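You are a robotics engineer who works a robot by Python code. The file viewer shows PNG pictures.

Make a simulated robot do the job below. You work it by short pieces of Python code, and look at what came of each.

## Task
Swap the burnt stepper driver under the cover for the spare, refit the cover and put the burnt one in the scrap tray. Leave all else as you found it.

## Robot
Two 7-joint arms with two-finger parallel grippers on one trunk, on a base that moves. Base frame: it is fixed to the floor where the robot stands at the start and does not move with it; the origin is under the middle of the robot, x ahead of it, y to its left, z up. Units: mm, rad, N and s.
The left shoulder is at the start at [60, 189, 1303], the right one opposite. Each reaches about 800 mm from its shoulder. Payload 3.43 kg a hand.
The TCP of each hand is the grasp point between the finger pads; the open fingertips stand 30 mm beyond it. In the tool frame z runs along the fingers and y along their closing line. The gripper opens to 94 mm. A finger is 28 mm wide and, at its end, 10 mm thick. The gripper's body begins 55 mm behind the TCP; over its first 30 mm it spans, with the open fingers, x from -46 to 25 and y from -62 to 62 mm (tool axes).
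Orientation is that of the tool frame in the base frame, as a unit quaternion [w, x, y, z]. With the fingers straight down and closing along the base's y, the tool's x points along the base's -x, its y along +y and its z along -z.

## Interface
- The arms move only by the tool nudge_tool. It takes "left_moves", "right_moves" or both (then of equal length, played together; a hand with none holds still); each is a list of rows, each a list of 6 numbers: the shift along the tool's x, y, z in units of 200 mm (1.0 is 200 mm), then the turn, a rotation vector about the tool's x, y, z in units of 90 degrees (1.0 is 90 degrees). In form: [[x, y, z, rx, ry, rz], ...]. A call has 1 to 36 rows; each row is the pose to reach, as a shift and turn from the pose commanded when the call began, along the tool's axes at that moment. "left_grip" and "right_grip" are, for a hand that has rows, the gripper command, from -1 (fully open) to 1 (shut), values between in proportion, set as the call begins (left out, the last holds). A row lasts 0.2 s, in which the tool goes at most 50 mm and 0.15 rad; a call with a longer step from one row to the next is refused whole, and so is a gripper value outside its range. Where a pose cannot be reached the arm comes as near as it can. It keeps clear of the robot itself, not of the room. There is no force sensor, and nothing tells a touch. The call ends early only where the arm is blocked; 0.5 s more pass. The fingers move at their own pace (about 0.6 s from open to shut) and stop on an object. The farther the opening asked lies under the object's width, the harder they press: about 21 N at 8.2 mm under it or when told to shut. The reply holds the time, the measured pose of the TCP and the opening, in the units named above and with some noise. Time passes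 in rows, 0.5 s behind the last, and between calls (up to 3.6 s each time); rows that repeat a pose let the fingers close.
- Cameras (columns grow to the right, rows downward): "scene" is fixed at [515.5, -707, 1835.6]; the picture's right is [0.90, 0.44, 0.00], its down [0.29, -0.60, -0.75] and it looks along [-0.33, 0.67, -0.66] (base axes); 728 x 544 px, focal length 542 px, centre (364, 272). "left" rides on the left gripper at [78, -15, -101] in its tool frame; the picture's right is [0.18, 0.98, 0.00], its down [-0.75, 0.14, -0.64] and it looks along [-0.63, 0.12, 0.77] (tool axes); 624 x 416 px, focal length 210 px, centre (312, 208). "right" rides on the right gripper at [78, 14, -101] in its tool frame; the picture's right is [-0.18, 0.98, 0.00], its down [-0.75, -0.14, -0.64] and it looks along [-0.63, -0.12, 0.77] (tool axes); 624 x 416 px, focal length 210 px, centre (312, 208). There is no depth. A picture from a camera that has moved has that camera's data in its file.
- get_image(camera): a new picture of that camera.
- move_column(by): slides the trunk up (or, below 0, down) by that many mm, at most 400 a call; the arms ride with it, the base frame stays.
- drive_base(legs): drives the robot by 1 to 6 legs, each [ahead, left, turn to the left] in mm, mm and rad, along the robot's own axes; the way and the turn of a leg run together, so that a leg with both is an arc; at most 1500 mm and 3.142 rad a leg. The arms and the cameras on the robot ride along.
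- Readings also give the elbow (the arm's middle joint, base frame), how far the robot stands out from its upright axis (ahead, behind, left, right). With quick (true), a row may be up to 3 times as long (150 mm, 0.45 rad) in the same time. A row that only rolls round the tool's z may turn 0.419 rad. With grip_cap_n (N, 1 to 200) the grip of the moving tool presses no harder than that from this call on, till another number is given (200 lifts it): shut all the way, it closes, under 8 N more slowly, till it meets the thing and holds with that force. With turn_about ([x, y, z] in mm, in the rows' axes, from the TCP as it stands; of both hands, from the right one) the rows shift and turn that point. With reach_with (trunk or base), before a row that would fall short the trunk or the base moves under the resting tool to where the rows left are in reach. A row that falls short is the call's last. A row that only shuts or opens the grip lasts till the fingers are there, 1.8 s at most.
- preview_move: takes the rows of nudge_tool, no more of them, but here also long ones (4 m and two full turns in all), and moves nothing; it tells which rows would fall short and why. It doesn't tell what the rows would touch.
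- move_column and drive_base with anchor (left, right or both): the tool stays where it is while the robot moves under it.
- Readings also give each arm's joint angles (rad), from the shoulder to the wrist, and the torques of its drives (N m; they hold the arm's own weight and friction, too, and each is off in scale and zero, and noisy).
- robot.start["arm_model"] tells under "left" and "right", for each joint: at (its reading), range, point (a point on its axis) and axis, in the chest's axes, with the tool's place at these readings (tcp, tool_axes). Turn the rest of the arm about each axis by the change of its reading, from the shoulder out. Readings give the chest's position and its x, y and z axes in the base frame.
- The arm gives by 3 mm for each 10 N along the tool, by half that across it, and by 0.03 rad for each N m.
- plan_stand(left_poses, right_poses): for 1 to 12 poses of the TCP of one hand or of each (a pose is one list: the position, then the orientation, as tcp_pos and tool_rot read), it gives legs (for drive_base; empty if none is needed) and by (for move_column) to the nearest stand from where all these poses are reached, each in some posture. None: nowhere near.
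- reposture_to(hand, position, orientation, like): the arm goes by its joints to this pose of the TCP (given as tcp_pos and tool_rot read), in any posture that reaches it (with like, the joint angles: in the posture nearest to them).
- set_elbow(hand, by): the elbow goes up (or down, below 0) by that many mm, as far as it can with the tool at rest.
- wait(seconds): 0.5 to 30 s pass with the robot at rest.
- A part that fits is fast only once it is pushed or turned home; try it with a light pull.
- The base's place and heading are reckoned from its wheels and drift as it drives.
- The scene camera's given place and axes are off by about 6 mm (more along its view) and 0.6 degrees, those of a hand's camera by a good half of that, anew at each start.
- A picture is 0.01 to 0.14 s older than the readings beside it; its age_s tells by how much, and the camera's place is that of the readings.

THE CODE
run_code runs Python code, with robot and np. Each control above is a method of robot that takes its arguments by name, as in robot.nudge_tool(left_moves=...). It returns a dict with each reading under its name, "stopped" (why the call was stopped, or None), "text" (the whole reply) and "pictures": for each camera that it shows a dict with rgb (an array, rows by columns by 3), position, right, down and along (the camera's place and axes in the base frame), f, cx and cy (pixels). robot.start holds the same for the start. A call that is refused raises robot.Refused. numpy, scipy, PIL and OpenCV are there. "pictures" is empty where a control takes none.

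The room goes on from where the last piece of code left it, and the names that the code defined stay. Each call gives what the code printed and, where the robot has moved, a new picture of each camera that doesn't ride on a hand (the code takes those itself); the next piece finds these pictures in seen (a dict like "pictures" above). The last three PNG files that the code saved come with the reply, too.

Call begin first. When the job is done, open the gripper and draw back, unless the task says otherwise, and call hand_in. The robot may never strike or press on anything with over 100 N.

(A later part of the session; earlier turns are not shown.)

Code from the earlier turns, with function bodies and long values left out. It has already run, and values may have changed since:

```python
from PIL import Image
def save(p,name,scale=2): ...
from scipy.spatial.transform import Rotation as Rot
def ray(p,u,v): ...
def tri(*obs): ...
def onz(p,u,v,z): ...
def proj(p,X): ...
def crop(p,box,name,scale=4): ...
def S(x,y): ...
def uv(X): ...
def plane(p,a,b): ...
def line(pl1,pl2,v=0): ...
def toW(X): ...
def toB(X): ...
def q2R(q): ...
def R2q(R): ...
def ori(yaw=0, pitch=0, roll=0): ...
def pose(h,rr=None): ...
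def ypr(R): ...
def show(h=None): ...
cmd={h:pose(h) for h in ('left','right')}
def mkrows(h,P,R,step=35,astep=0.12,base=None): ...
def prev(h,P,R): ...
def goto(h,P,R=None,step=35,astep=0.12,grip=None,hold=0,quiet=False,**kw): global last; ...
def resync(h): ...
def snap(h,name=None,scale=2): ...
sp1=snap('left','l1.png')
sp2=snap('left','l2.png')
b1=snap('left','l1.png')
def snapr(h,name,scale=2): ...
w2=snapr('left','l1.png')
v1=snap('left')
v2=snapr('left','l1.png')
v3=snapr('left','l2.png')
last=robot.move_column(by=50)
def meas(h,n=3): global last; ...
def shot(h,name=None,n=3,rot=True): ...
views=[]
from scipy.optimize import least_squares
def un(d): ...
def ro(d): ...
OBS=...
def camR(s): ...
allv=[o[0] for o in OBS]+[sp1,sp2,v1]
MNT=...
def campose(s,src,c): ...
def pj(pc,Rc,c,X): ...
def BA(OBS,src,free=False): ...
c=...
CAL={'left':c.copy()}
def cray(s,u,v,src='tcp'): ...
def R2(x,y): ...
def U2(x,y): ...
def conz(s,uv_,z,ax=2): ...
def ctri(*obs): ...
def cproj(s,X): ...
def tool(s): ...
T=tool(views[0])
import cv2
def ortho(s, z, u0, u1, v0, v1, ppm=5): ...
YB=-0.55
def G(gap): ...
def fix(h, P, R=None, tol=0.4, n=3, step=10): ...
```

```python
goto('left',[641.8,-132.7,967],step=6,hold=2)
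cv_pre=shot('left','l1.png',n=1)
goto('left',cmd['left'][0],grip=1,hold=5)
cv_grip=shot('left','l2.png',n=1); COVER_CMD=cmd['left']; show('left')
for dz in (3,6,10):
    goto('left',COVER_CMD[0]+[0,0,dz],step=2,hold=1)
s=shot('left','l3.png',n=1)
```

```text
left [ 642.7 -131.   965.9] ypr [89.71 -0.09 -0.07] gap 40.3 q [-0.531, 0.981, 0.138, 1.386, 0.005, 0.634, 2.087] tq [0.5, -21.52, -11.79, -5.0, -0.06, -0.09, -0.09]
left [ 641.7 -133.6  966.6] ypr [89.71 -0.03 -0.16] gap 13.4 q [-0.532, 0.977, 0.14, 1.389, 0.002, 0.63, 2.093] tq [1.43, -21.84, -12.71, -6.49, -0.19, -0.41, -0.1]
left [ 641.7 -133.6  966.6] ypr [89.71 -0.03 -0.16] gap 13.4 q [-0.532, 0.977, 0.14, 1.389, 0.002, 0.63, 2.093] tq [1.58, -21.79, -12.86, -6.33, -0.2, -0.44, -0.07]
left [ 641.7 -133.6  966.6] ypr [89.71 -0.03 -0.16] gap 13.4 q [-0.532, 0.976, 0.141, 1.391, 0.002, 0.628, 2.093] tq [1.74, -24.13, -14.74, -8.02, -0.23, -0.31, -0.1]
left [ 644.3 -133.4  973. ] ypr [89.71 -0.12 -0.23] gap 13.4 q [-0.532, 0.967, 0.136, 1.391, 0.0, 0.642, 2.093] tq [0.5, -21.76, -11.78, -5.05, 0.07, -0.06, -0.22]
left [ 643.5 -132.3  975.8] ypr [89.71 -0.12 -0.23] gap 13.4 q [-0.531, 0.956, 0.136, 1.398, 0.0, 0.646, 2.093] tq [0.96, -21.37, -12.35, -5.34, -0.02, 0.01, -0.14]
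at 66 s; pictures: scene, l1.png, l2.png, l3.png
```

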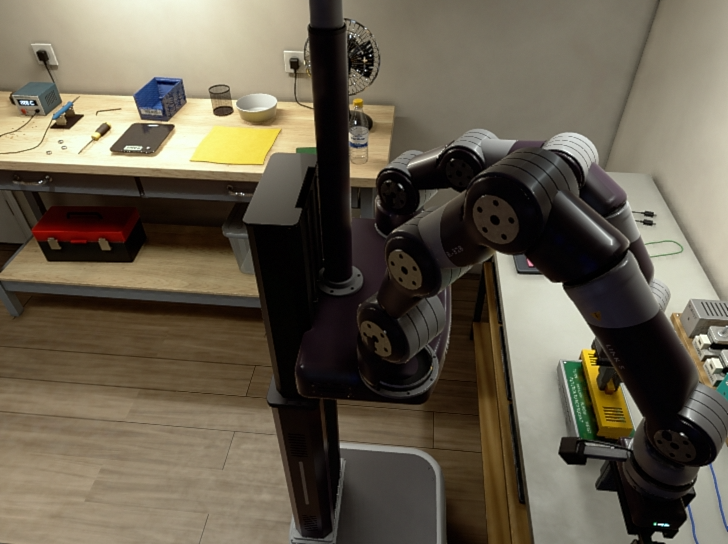

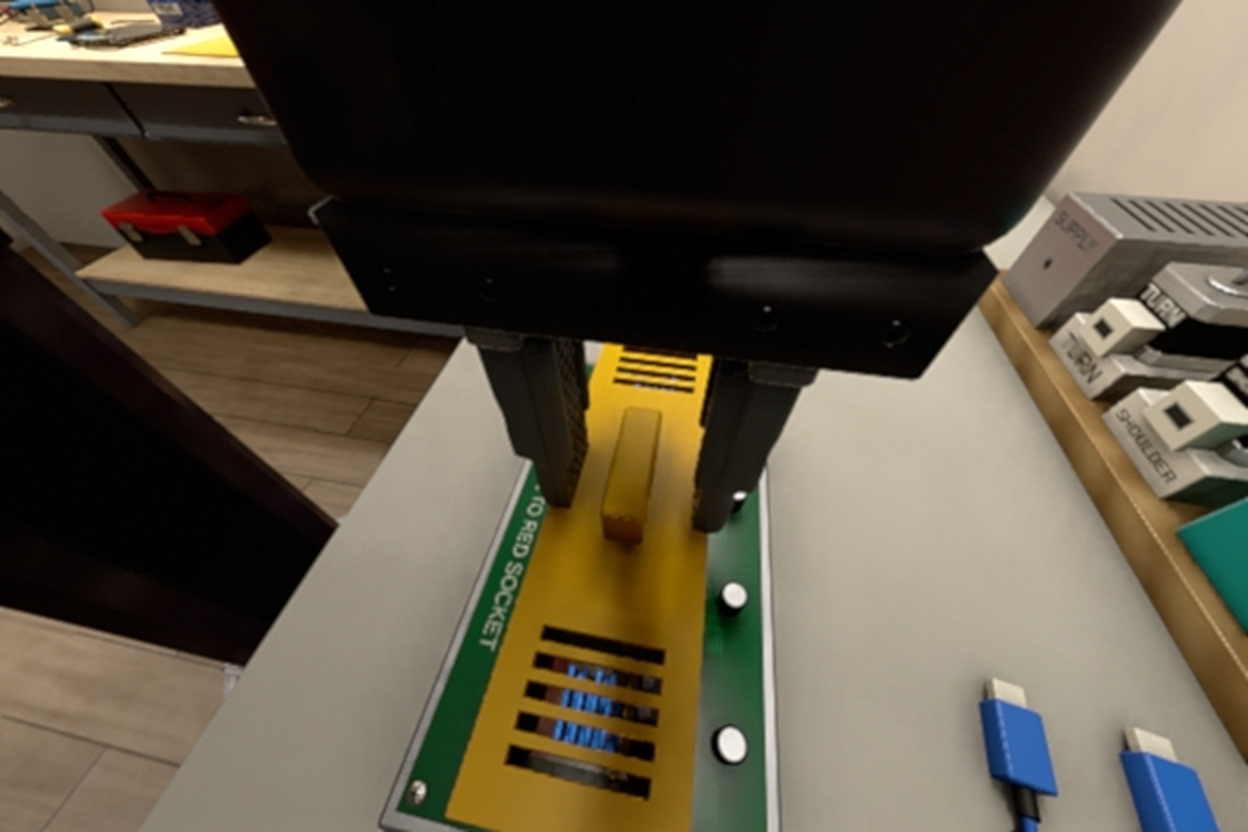

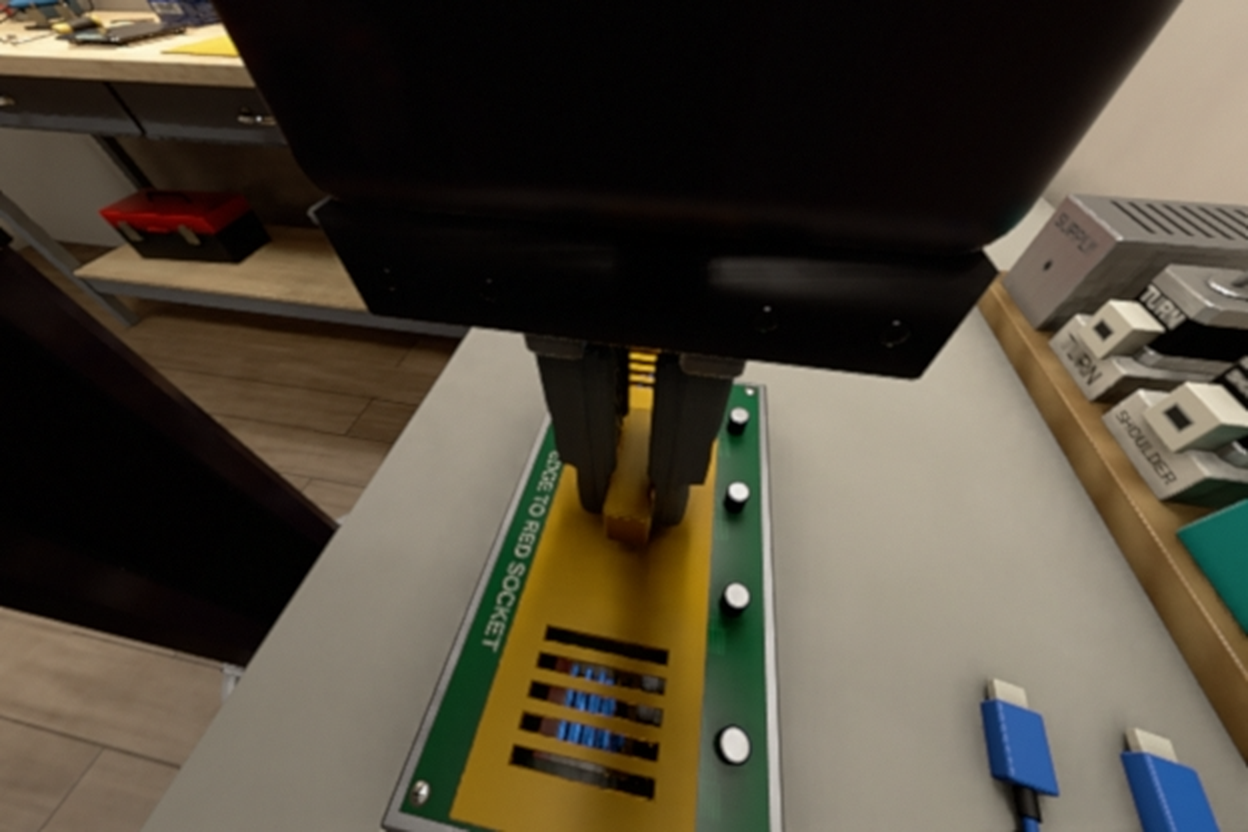

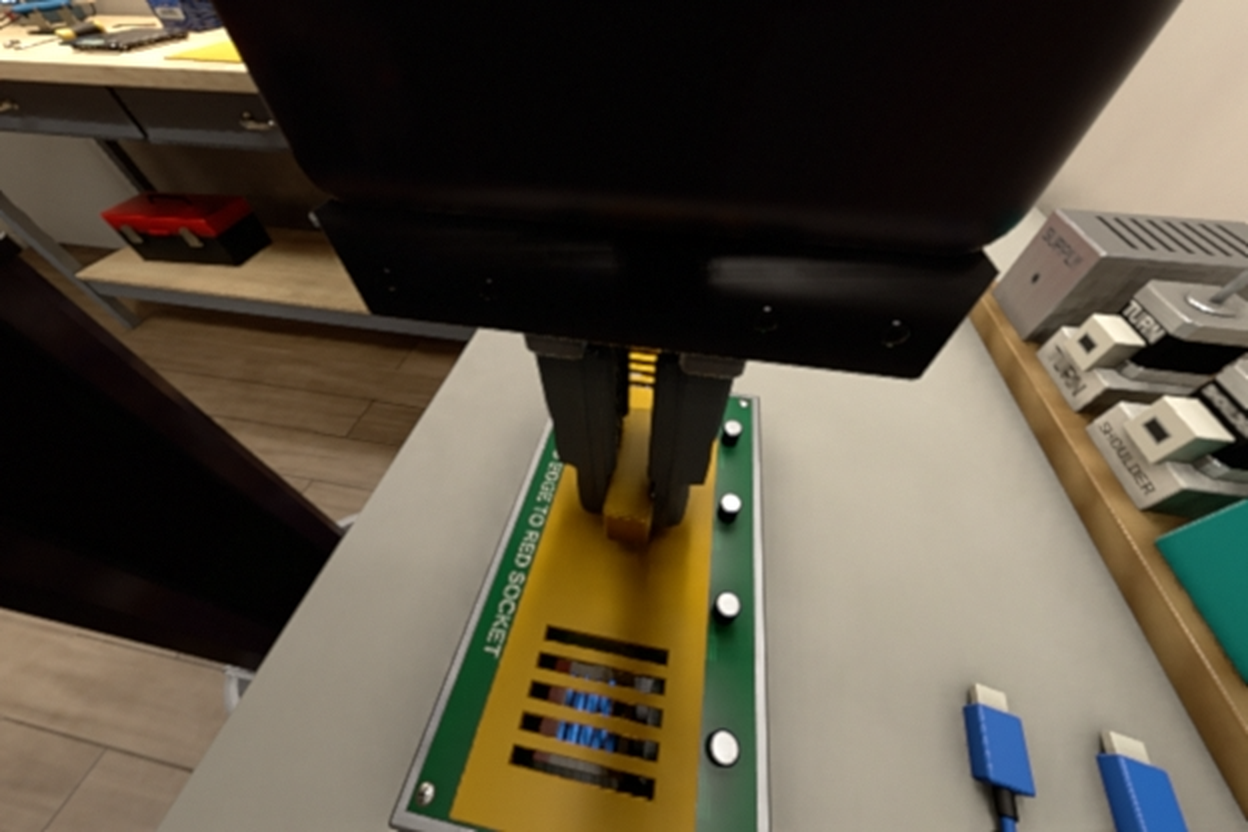

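```python
cv_up=s
goto('left',COVER_CMD[0]+[-1.3,0,20],step=4,hold=1)
goto('left',COVER_CMD[0]+[-1.3,0,75],step=10,hold=1)
s=shot('left','l1.png',n=1)
print(prev('left',[700,125,1040],ori(90+YB)))
goto('left',[700,125,1040],step=25,hold=1)
s=shot('left','l2.png',n=1)
```

```text
left [ 643.3 -132.1  985.6] ypr [89.71 -0.12 -0.23] gap 14.7 q [-0.532, 0.932, 0.133, 1.412, 0.0, 0.658, 2.093] tq [0.59, -20.68, -12.29, -5.4, -0.05, 0.01, -0.03]
left [ 641.3 -132.8 1040.5] ypr [89.71 -0.12 -0.23] gap 0.0 q [-0.534, 0.826, 0.105, 1.45, 0.0, 0.756, 2.094] tq [0.82, -19.72, -12.21, -6.29, -0.03, 0.0, -0.13]
every row is in reach
left [ 700.6  126.6 1039.5] ypr [89.71 -0.12 -0.23] gap 0.0 q [0.031, 0.792, 0.141, 1.464, 0.003, 0.738, 1.525] tq [0.68, -19.99, -12.04, -6.18, -0.05, -0.04, -0.05]
at 73 s; pictures: scene, l1.png, l2.png
```

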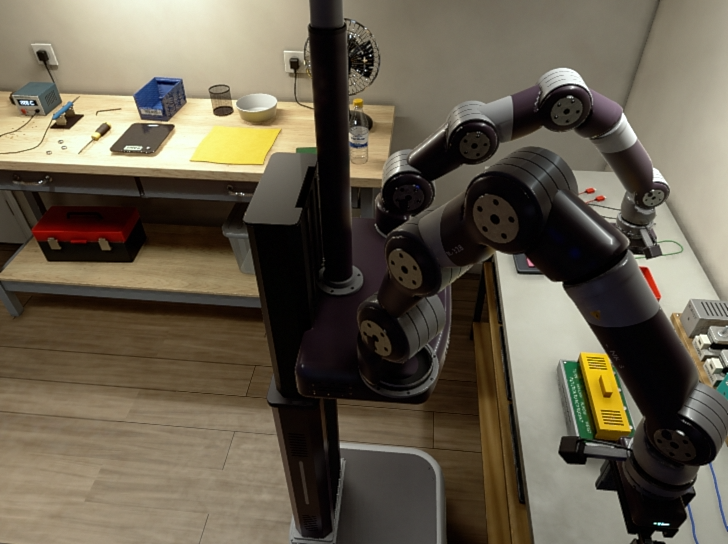

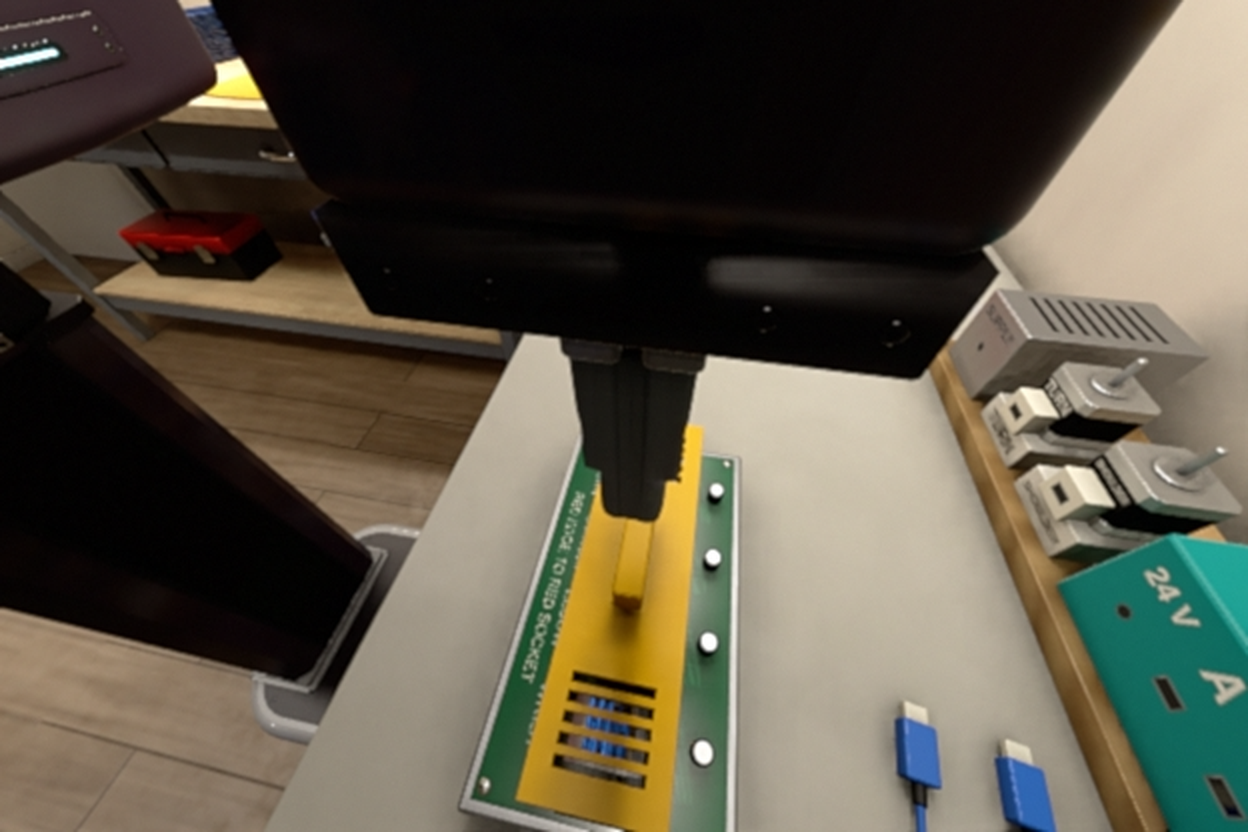

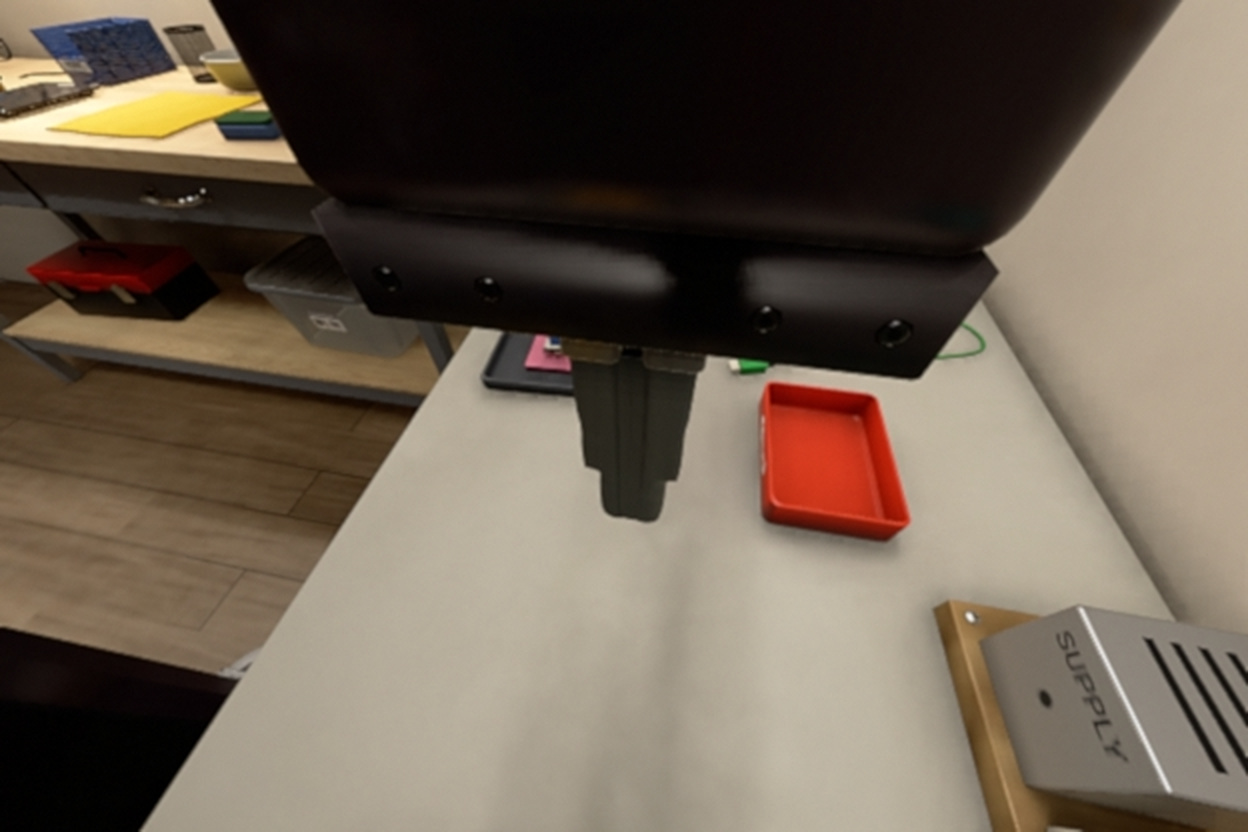

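```python
print(last['text'])
goto('left',[665,-130,1020],ori(90),grip=-1,hold=2)
a1=shot('left','l1.png',n=1)
goto('left',[690,-126,1010],ori(0),hold=2)
a2=shot('left','l2.png',n=1)
Image.fromarray(np.vstack([ortho(s,935,600,690,-240,-25) for s in (views[1],a2,a1)])).save('o.png')
```

```text
time: 72.7
left_tcp_pos: [616.1, 356.8, 1039.5]
left_tool_rot: [-0.001, 0.817, -0.577, 0.002]
left_finger_gap: 0.0
left_joint angles: [0.031, 0.792, 0.141, 1.464, 0.003, 0.738, 1.527]
left_joint torques: [0.74, -19.88, -11.71, -5.9, -0.03, -0.07, -0.08]
left_elbow: [420.7, 278.1, 1423.4]
right_tcp_pos: [657.5, -295.2, 1159.5]
right_tool_rot: [-0.001, -0.172, 0.985, -0.001]
right_finger_gap: 94.2
right_joint angles: [0.684, 0.265, 0.213, 1.826, -0.002, 0.836, -0.675]
right_joint torques: [-0.48, -10.79, -8.61, -4.89, 0.02, 0.04, 0.05]
right_elbow: [445.1, -219.2, 1521.6]
trunk travel left (down, up): [-815.0, 175.0]
robot x, y, heading: [184.0, -19.1, 0.352]
stands out: [581.0, 251.0, 256.0, 485.0]
chest position: [187.6, -19.8, 1242.8]
chest axes: [[0.9387, 0.3446, -0.0018], [-0.3446, 0.9387, 0.0006], [0.0019, 0.0001, 1.0]]
left [ 666.6 -130.  1019.9] ypr [90.54 -0.19 -0.13] gap 94.3 q [-0.503, 0.909, 0.129, 1.307, 0.003, 0.791, 2.073] tq [0.64, -21.65, -12.51, -5.95, 0.03, -0.12, -0.16]
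left [ 692.  -127.  1009.9] ypr [ 0.21  0.32 -0.17] gap 94.3 q [-0.476, 0.998, 0.115, 1.178, -0.002, 0.843, 0.476] tq [0.43, -21.81, -12.92, -6.61, -0.05, -0.02, -0.02]
at 79 s; pictures: scene, l1.png, l2.png, o.png
```

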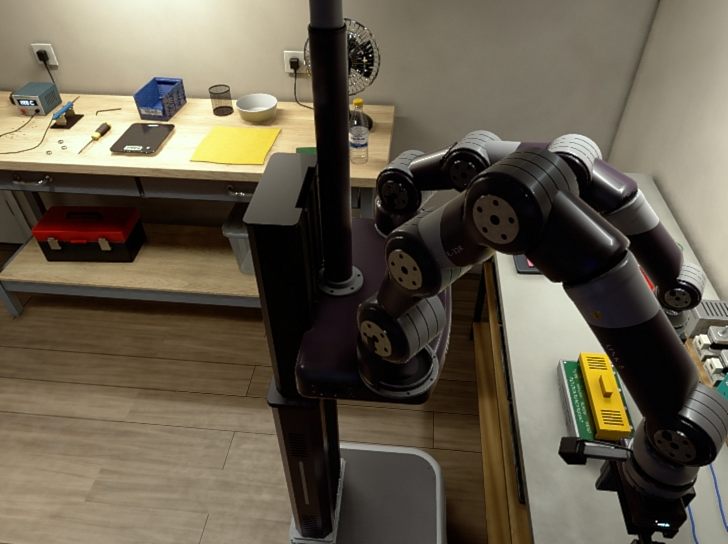

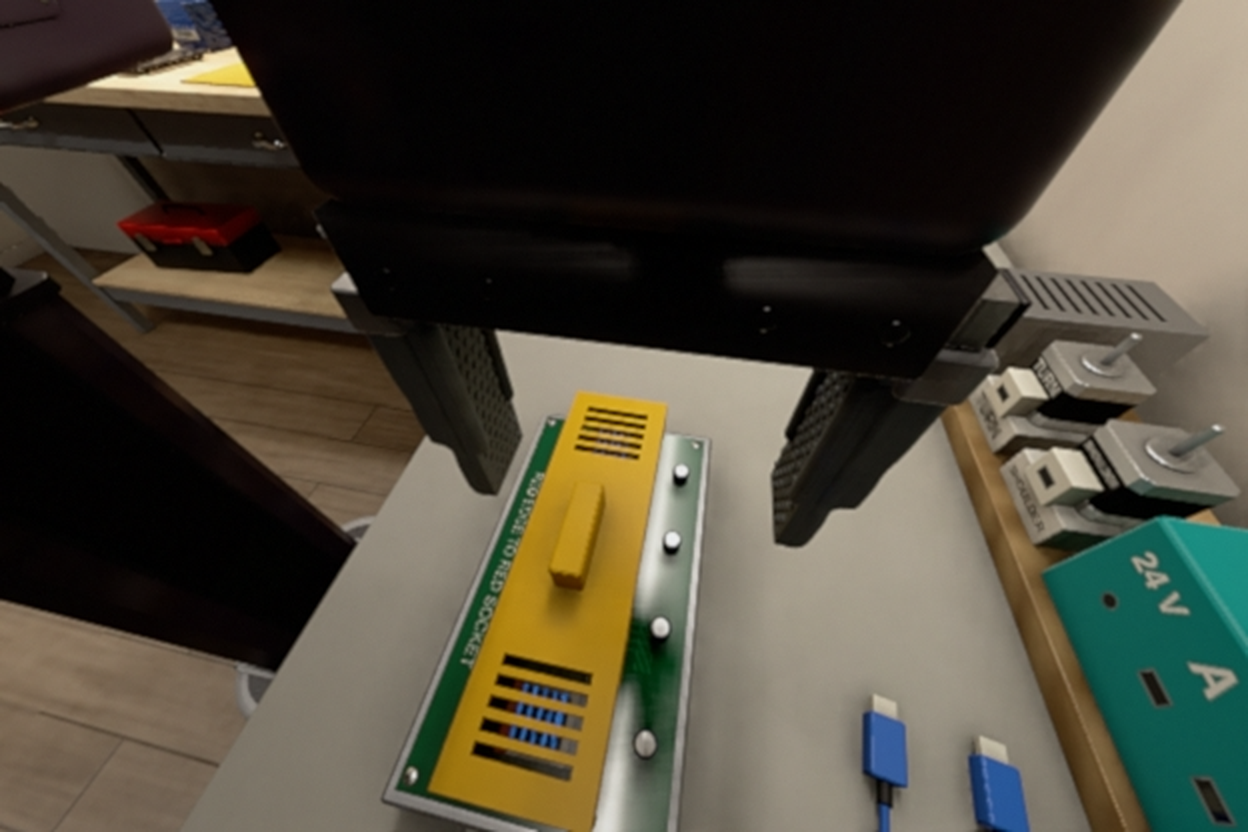

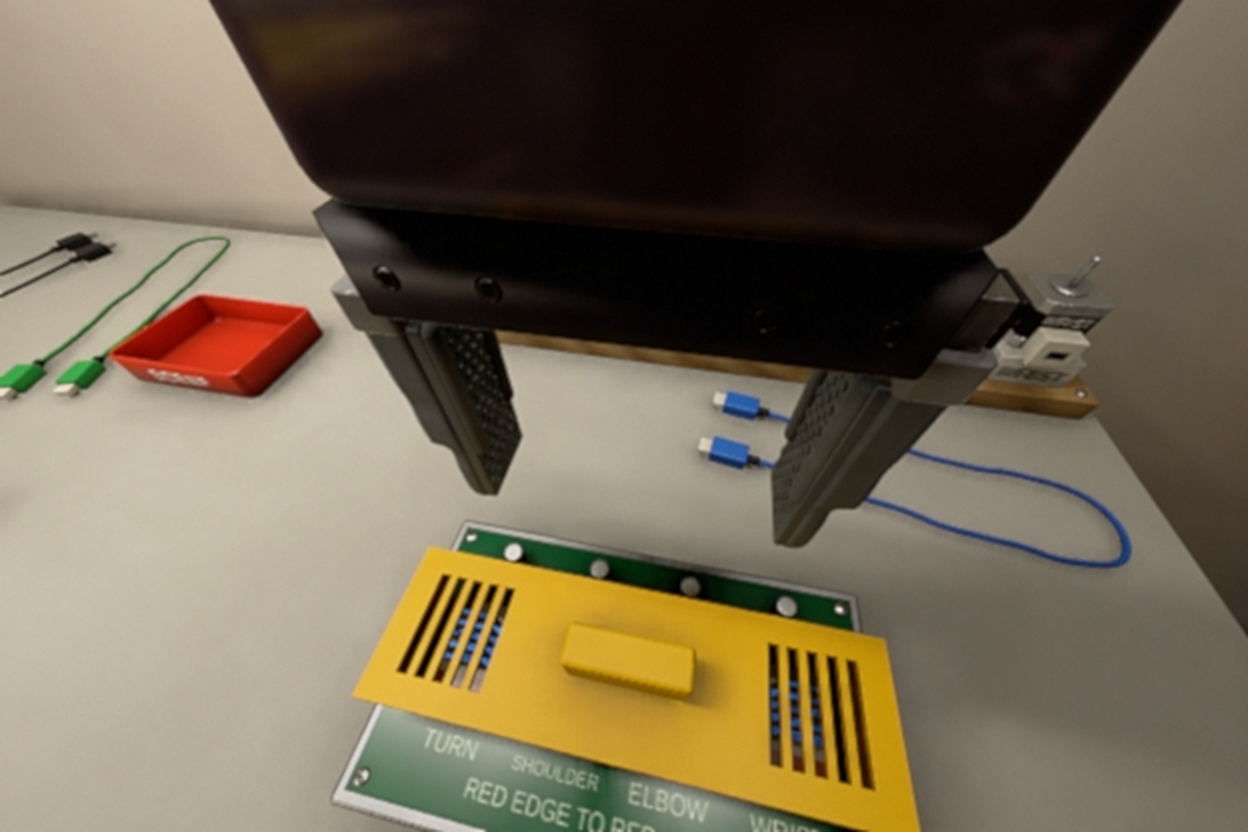

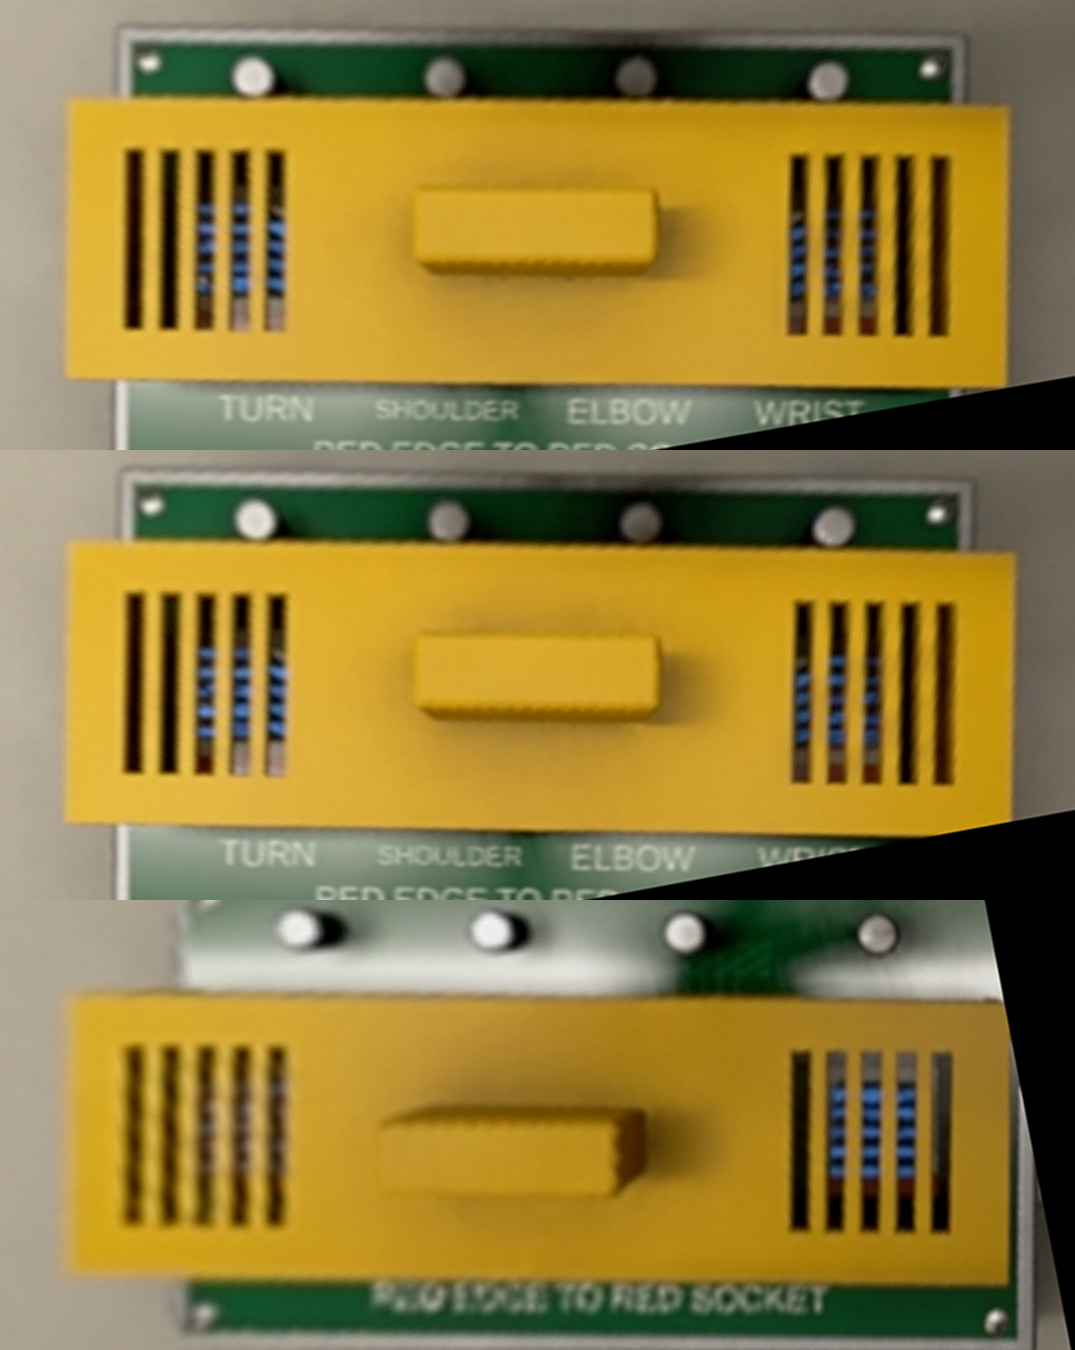

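```python
goto('left',[660,20,1020],ori(-90,0),quiet=True)
print(prev('left',[642,20,950],ori(-90,10)))
goto('left',[642,20,950],ori(-90,10),hold=1)
e1=shot('left','l1.png',n=1)
goto('left',[600,-20,975],ori(-50,0),hold=1)
e2=shot('left','l2.png',n=1)
def zoom(s,X,name=None,half=(60,45),scale=9):
    u,v=cproj(s,X)[0]; u=int(round(u)); v=int(round(v))
    im=Image.fromarray(s['rgb']).crop((u-half[0],v-half[1],u+half[0],v+half[1])).rotate(180)
    im=im.resize((im.width*scale,im.height*scale),Image.BICUBIC)
    if name: im.save(name)
    return im
zoom(e1,[642,-39,905],'z.png')
```

```text
every row is in reach
left [643.   20.2 951.2] ypr [-89.92  10.11   0.37] gap 94.3 q [-0.131, 0.806, 0.344, 1.571, 0.44, 0.424, -1.845] tq [0.75, -18.4, -10.95, -4.4, -0.01, -0.02, -0.07]
left [599.9 -21.4 974. ] ypr [-49.59   0.16   0.28] gap 94.3 q [-0.344, 0.726, 0.278, 1.752, -0.003, 0.379, -0.525] tq [0.8, -17.63, -10.38, -4.09, 0.01, 0.03, -0.14]
at 86 s; pictures: scene, l1.png, l2.png, z.png
```

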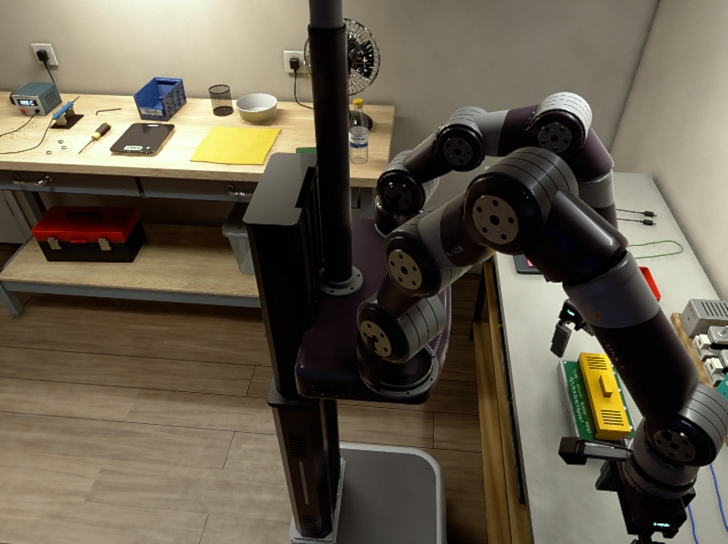

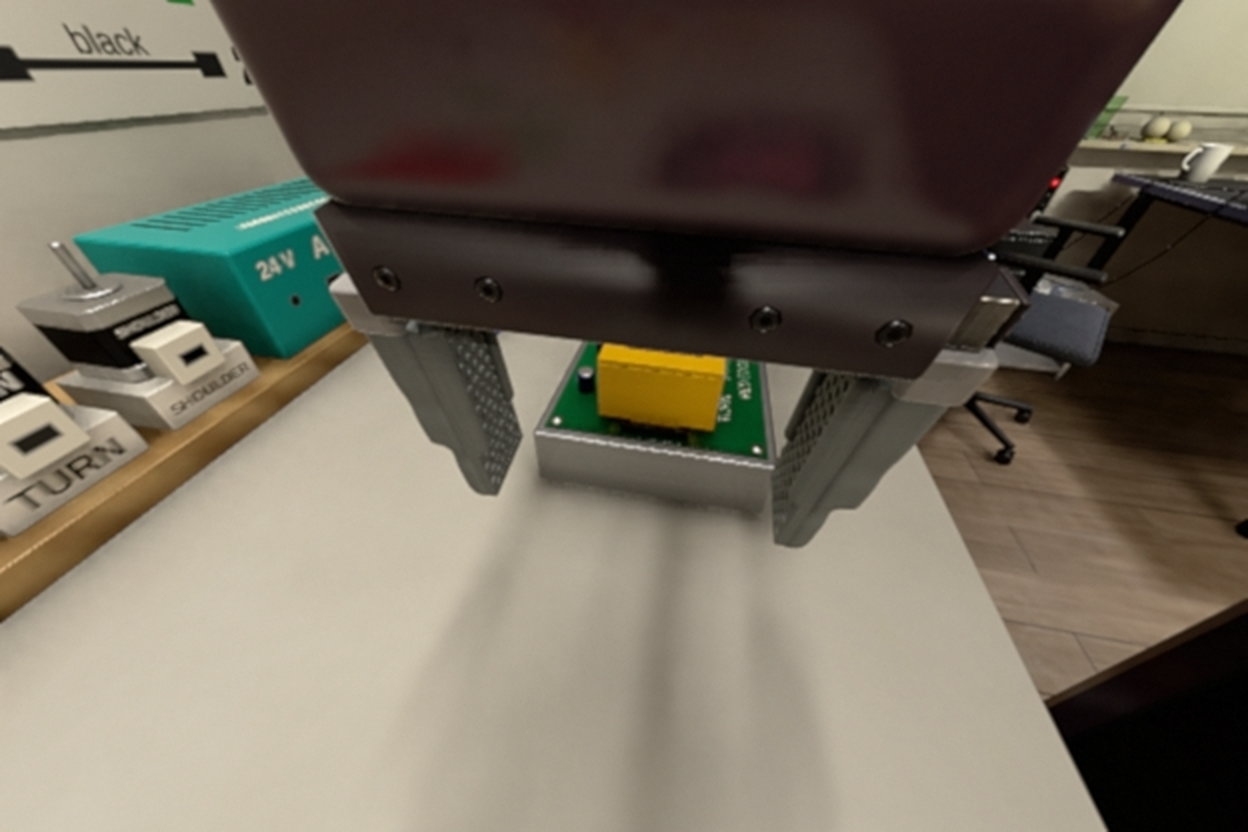

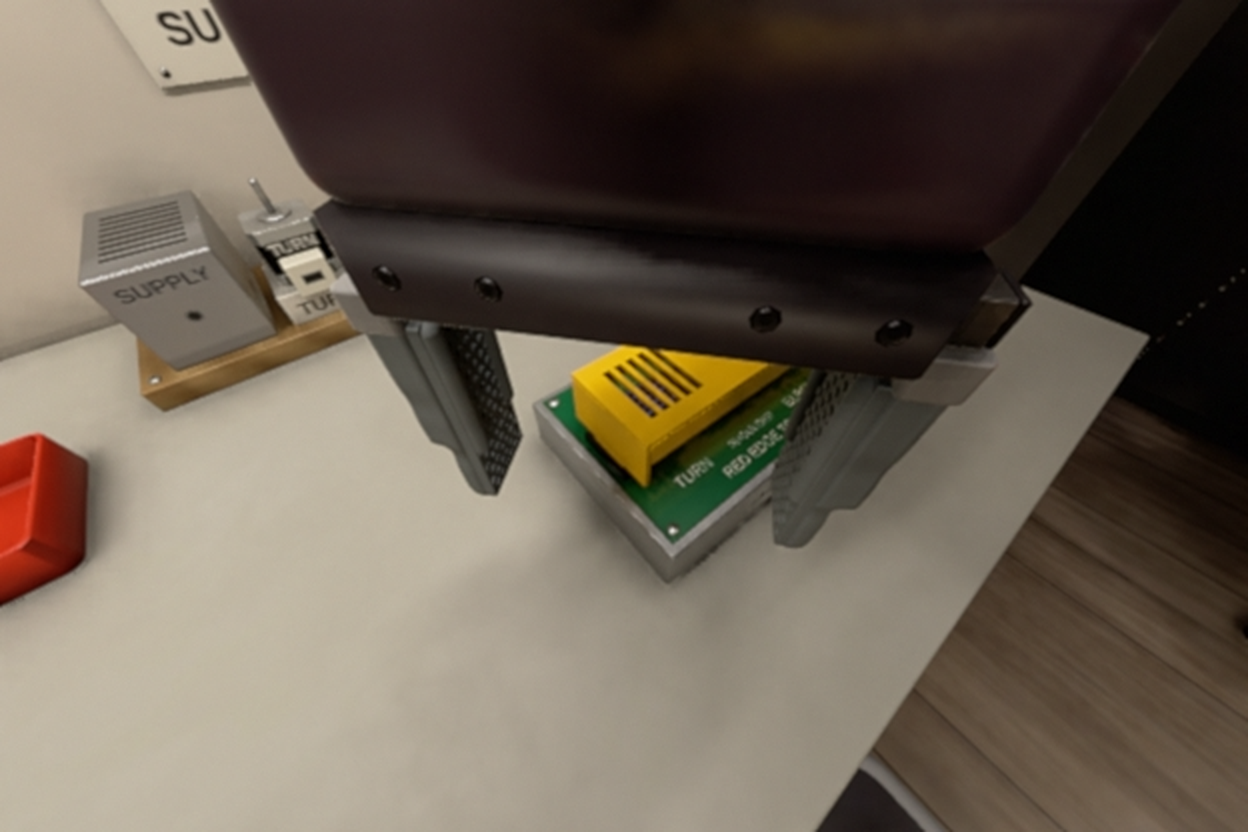

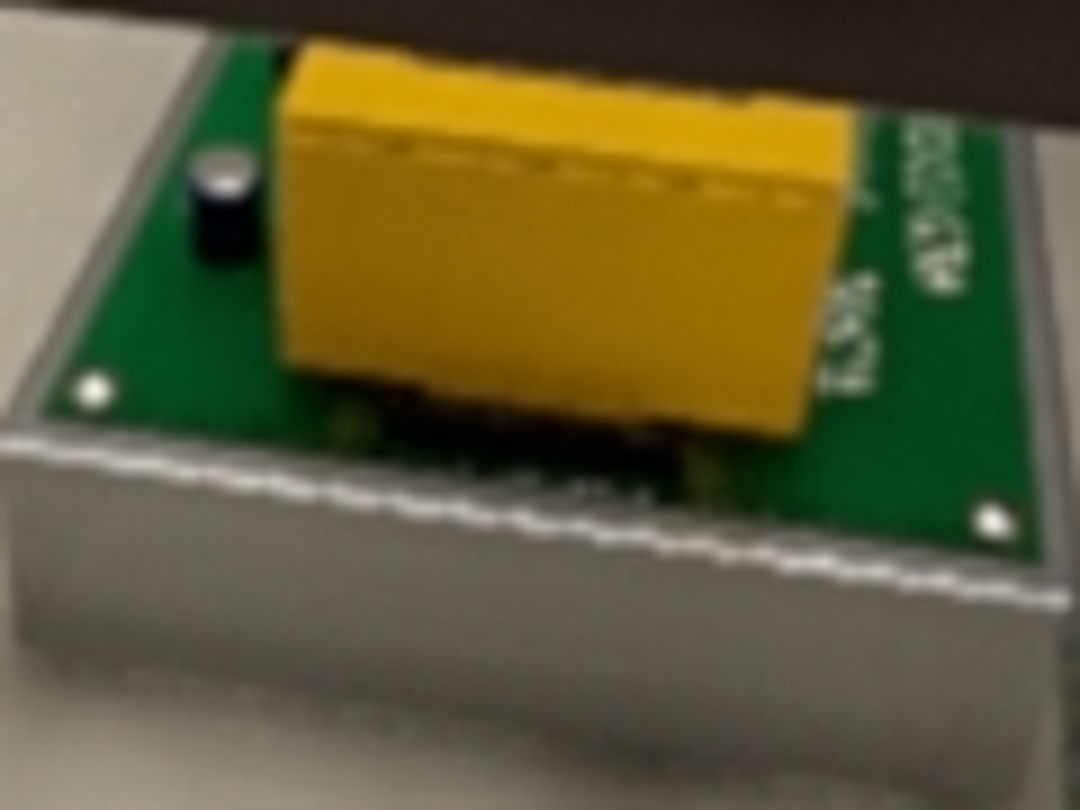

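```python
goto('left',[641,-100,1020],ori(0,0),grip=G(40),quiet=True)
goto('left',[641.2,-132.7,1000],ori(90+YB),hold=1,quiet=True)
def avgsync(h,n=5):
    # estimate the true commanded pose from several fresh readings (a null move gives new noise)
    global last
    ps_=[];Rs=[]
    for i in range(n):
        last=robot.nudge_tool(**{h+'_moves':[[0,0,0,0,0,0]]}); p,R=pose(h); ps_.append(p); Rs.append(R)
    print('std',np.std(ps_,0)); cmd[h]=(np.mean(ps_,0),Rot.from_matrix(Rs).mean().as_matrix()); print('sync',cmd[h][0],ypr(cmd[h][1]))
avgsync('left')
goto('left',[641.2,-132.7,985],ori(90+YB),step=6,hold=1)
avgsync('left')
goto('left',[641.2,-132.7,966.5],ori(90+YB),step=6,hold=2)
cv_pre2=shot('left','l1.png',n=1)
```

```text
std [0.05 0.02 0.  ]
sync [ 642.61 -133.97  999.4 ] [89.39 -0.09 -0.07]
left [ 642.1 -131.8  985.6] ypr [89.39 -0.09 -0.07] gap 40.2 q [-0.534, 0.918, 0.168, 1.391, 0.003, 0.663, 2.087] tq [0.59, -20.26, -11.44, -5.63, -0.03, -0.14, -0.09]
std [0.   0.   0.04]
sync [ 641.91 -131.6   985.48] [89.39 -0.09 -0.07]
left [ 640.5 -131.8  966.7] ypr [89.97 -0.    0.  ] gap 40.2 q [-0.536, 0.956, 0.18, 1.368, 0.002, 0.635, 2.098] tq [0.49, -20.12, -10.86, -4.43, -0.02, -0.13, -0.07]
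at 98 s; pictures: scene, l1.png
```

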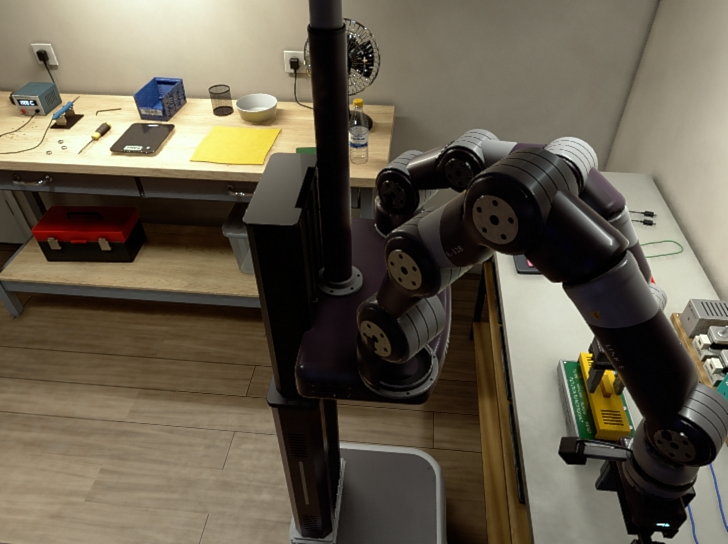

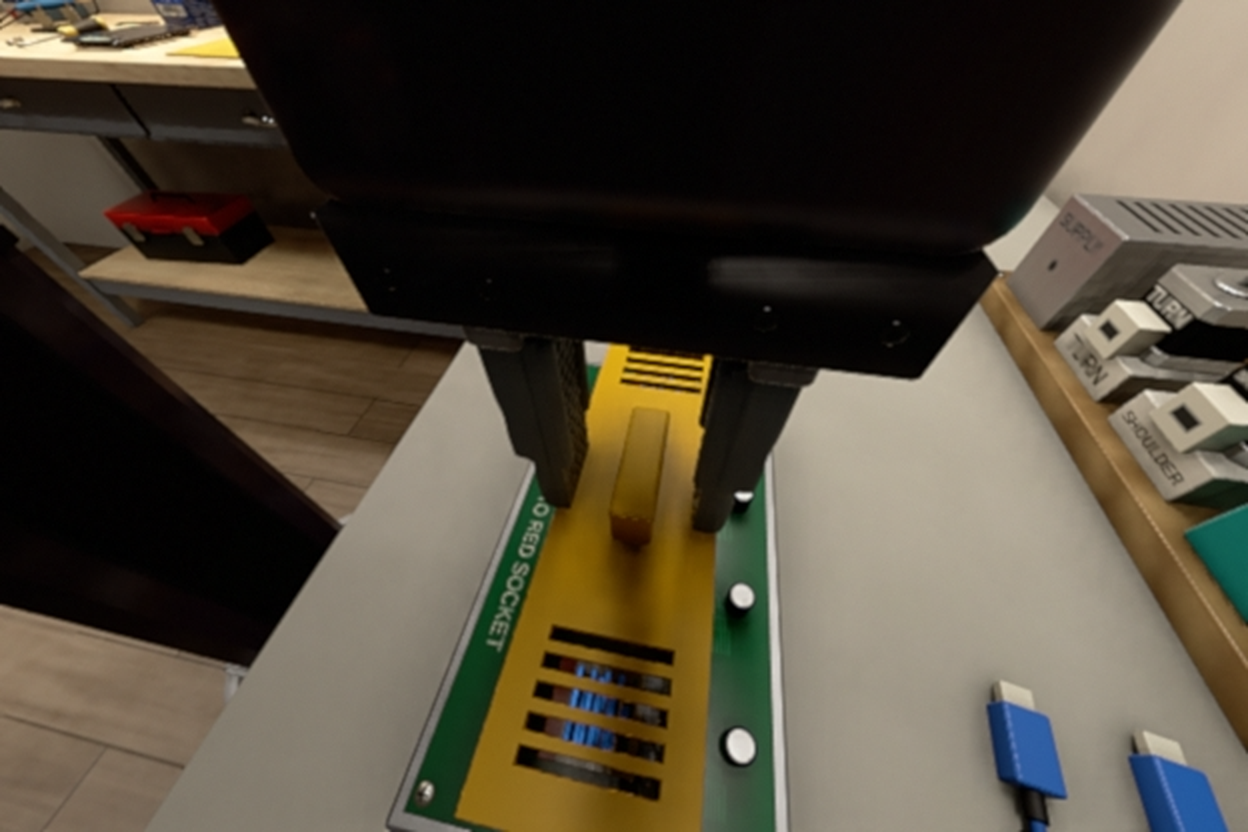

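```python
def rel(h,d,**k): return goto(h,cmd[h][0]+np.array(d,float),**k)
rel('left',[1.3,0,-0.5],hold=2)
rel('left',[0,0,0],grip=1,hold=6)
cv_grip2=shot('left','l1.png',n=1); COVER_CMD=cmd['left']; g0=last['left_finger_gap']
ims=[]; CVL=[]
for dz in (3,6,9,12,15,18,22):
    goto('left',COVER_CMD[0]+[0,0,dz],step=1.5,hold=1)
    s=snap('left'); CVL.append(s); ims.append(np.array(Image.fromarray(s['rgb']).rotate(180).crop((180,150,420,416))))
    if abs(last['left_finger_gap']-g0)>0.4: break
while len(ims)<8: ims.append(ims[-1]*0)
Image.fromarray(np.vstack([np.hstack(ims[:4]),np.hstack(ims[4:])])).resize((1440,798)).save('o.png')
```

```text
left [ 643.5 -133.9  966.4] ypr [89.97 -0.07  0.09] gap 39.6 q [-0.532, 0.963, 0.176, 1.36, 0.002, 0.641, 2.094] tq [1.52, -20.09, -11.7, -5.79, -0.16, -0.43, -0.07]
left [ 643.7 -134.   966.5] ypr [89.97 -0.07  0.09] gap 13.1 q [-0.534, 0.962, 0.176, 1.36, 0.002, 0.642, 2.096] tq [0.7, -19.72, -10.92, -4.8, -0.07, -0.12, -0.08]
left [ 643.7 -134.   966.5] ypr [89.97 -0.07  0.09] gap 13.1 q [-0.534, 0.96, 0.178, 1.363, 0.0, 0.641, 2.096] tq [0.52, -22.7, -12.77, -6.0, 0.03, -0.03, -0.03]
left [ 641.6 -134.   972. ] ypr [89.97 -0.    0.  ] gap 13.1 q [-0.534, 0.949, 0.175, 1.368, 0.0, 0.649, 2.098] tq [1.11, -21.13, -12.66, -5.88, -0.06, -0.02, -0.09]
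left [ 642.4 -133.9  974.7] ypr [89.97 -0.07  0.09] gap 13.1 q [-0.534, 0.946, 0.173, 1.368, 0.002, 0.654, 2.098] tq [0.42, -22.24, -12.56, -5.69, 0.0, 0.0, -0.05]
left [ 641.8 -134.5  977.6] ypr [89.97 -0.07  0.09] gap 13.1 q [-0.536, 0.939, 0.171, 1.372, 0.002, 0.66, 2.098] tq [0.72, -21.18, -12.4, -5.86, 0.0, 0.01, -0.06]
left [ 642.8 -134.4  980.6] ypr [89.97 -0.07  0.09] gap 13.1 q [-0.536, 0.932, 0.169, 1.374, 0.002, 0.665, 2.1] tq [0.59, -21.03, -12.44, -5.93, -0.04, -0.03, -0.07]
left [ 641.4 -133.1  982.9] ypr [89.97  0.09  0.07] gap 13.1 q [-0.536, 0.925, 0.169, 1.377, 0.0, 0.668, 2.098] tq [0.47, -20.92, -12.57, -6.07, -0.04, 0.01, -0.05]
left [ 641.1 -133.4  986.6] ypr [89.97 -0.07  0.09] gap 13.1 q [-0.536, 0.918, 0.168, 1.381, 0.002, 0.674, 2.1] tq [0.72, -21.59, -12.49, -5.52, -0.01, -0.02, -0.1]
at 106 s; pictures: scene, l1.png, o.png
```

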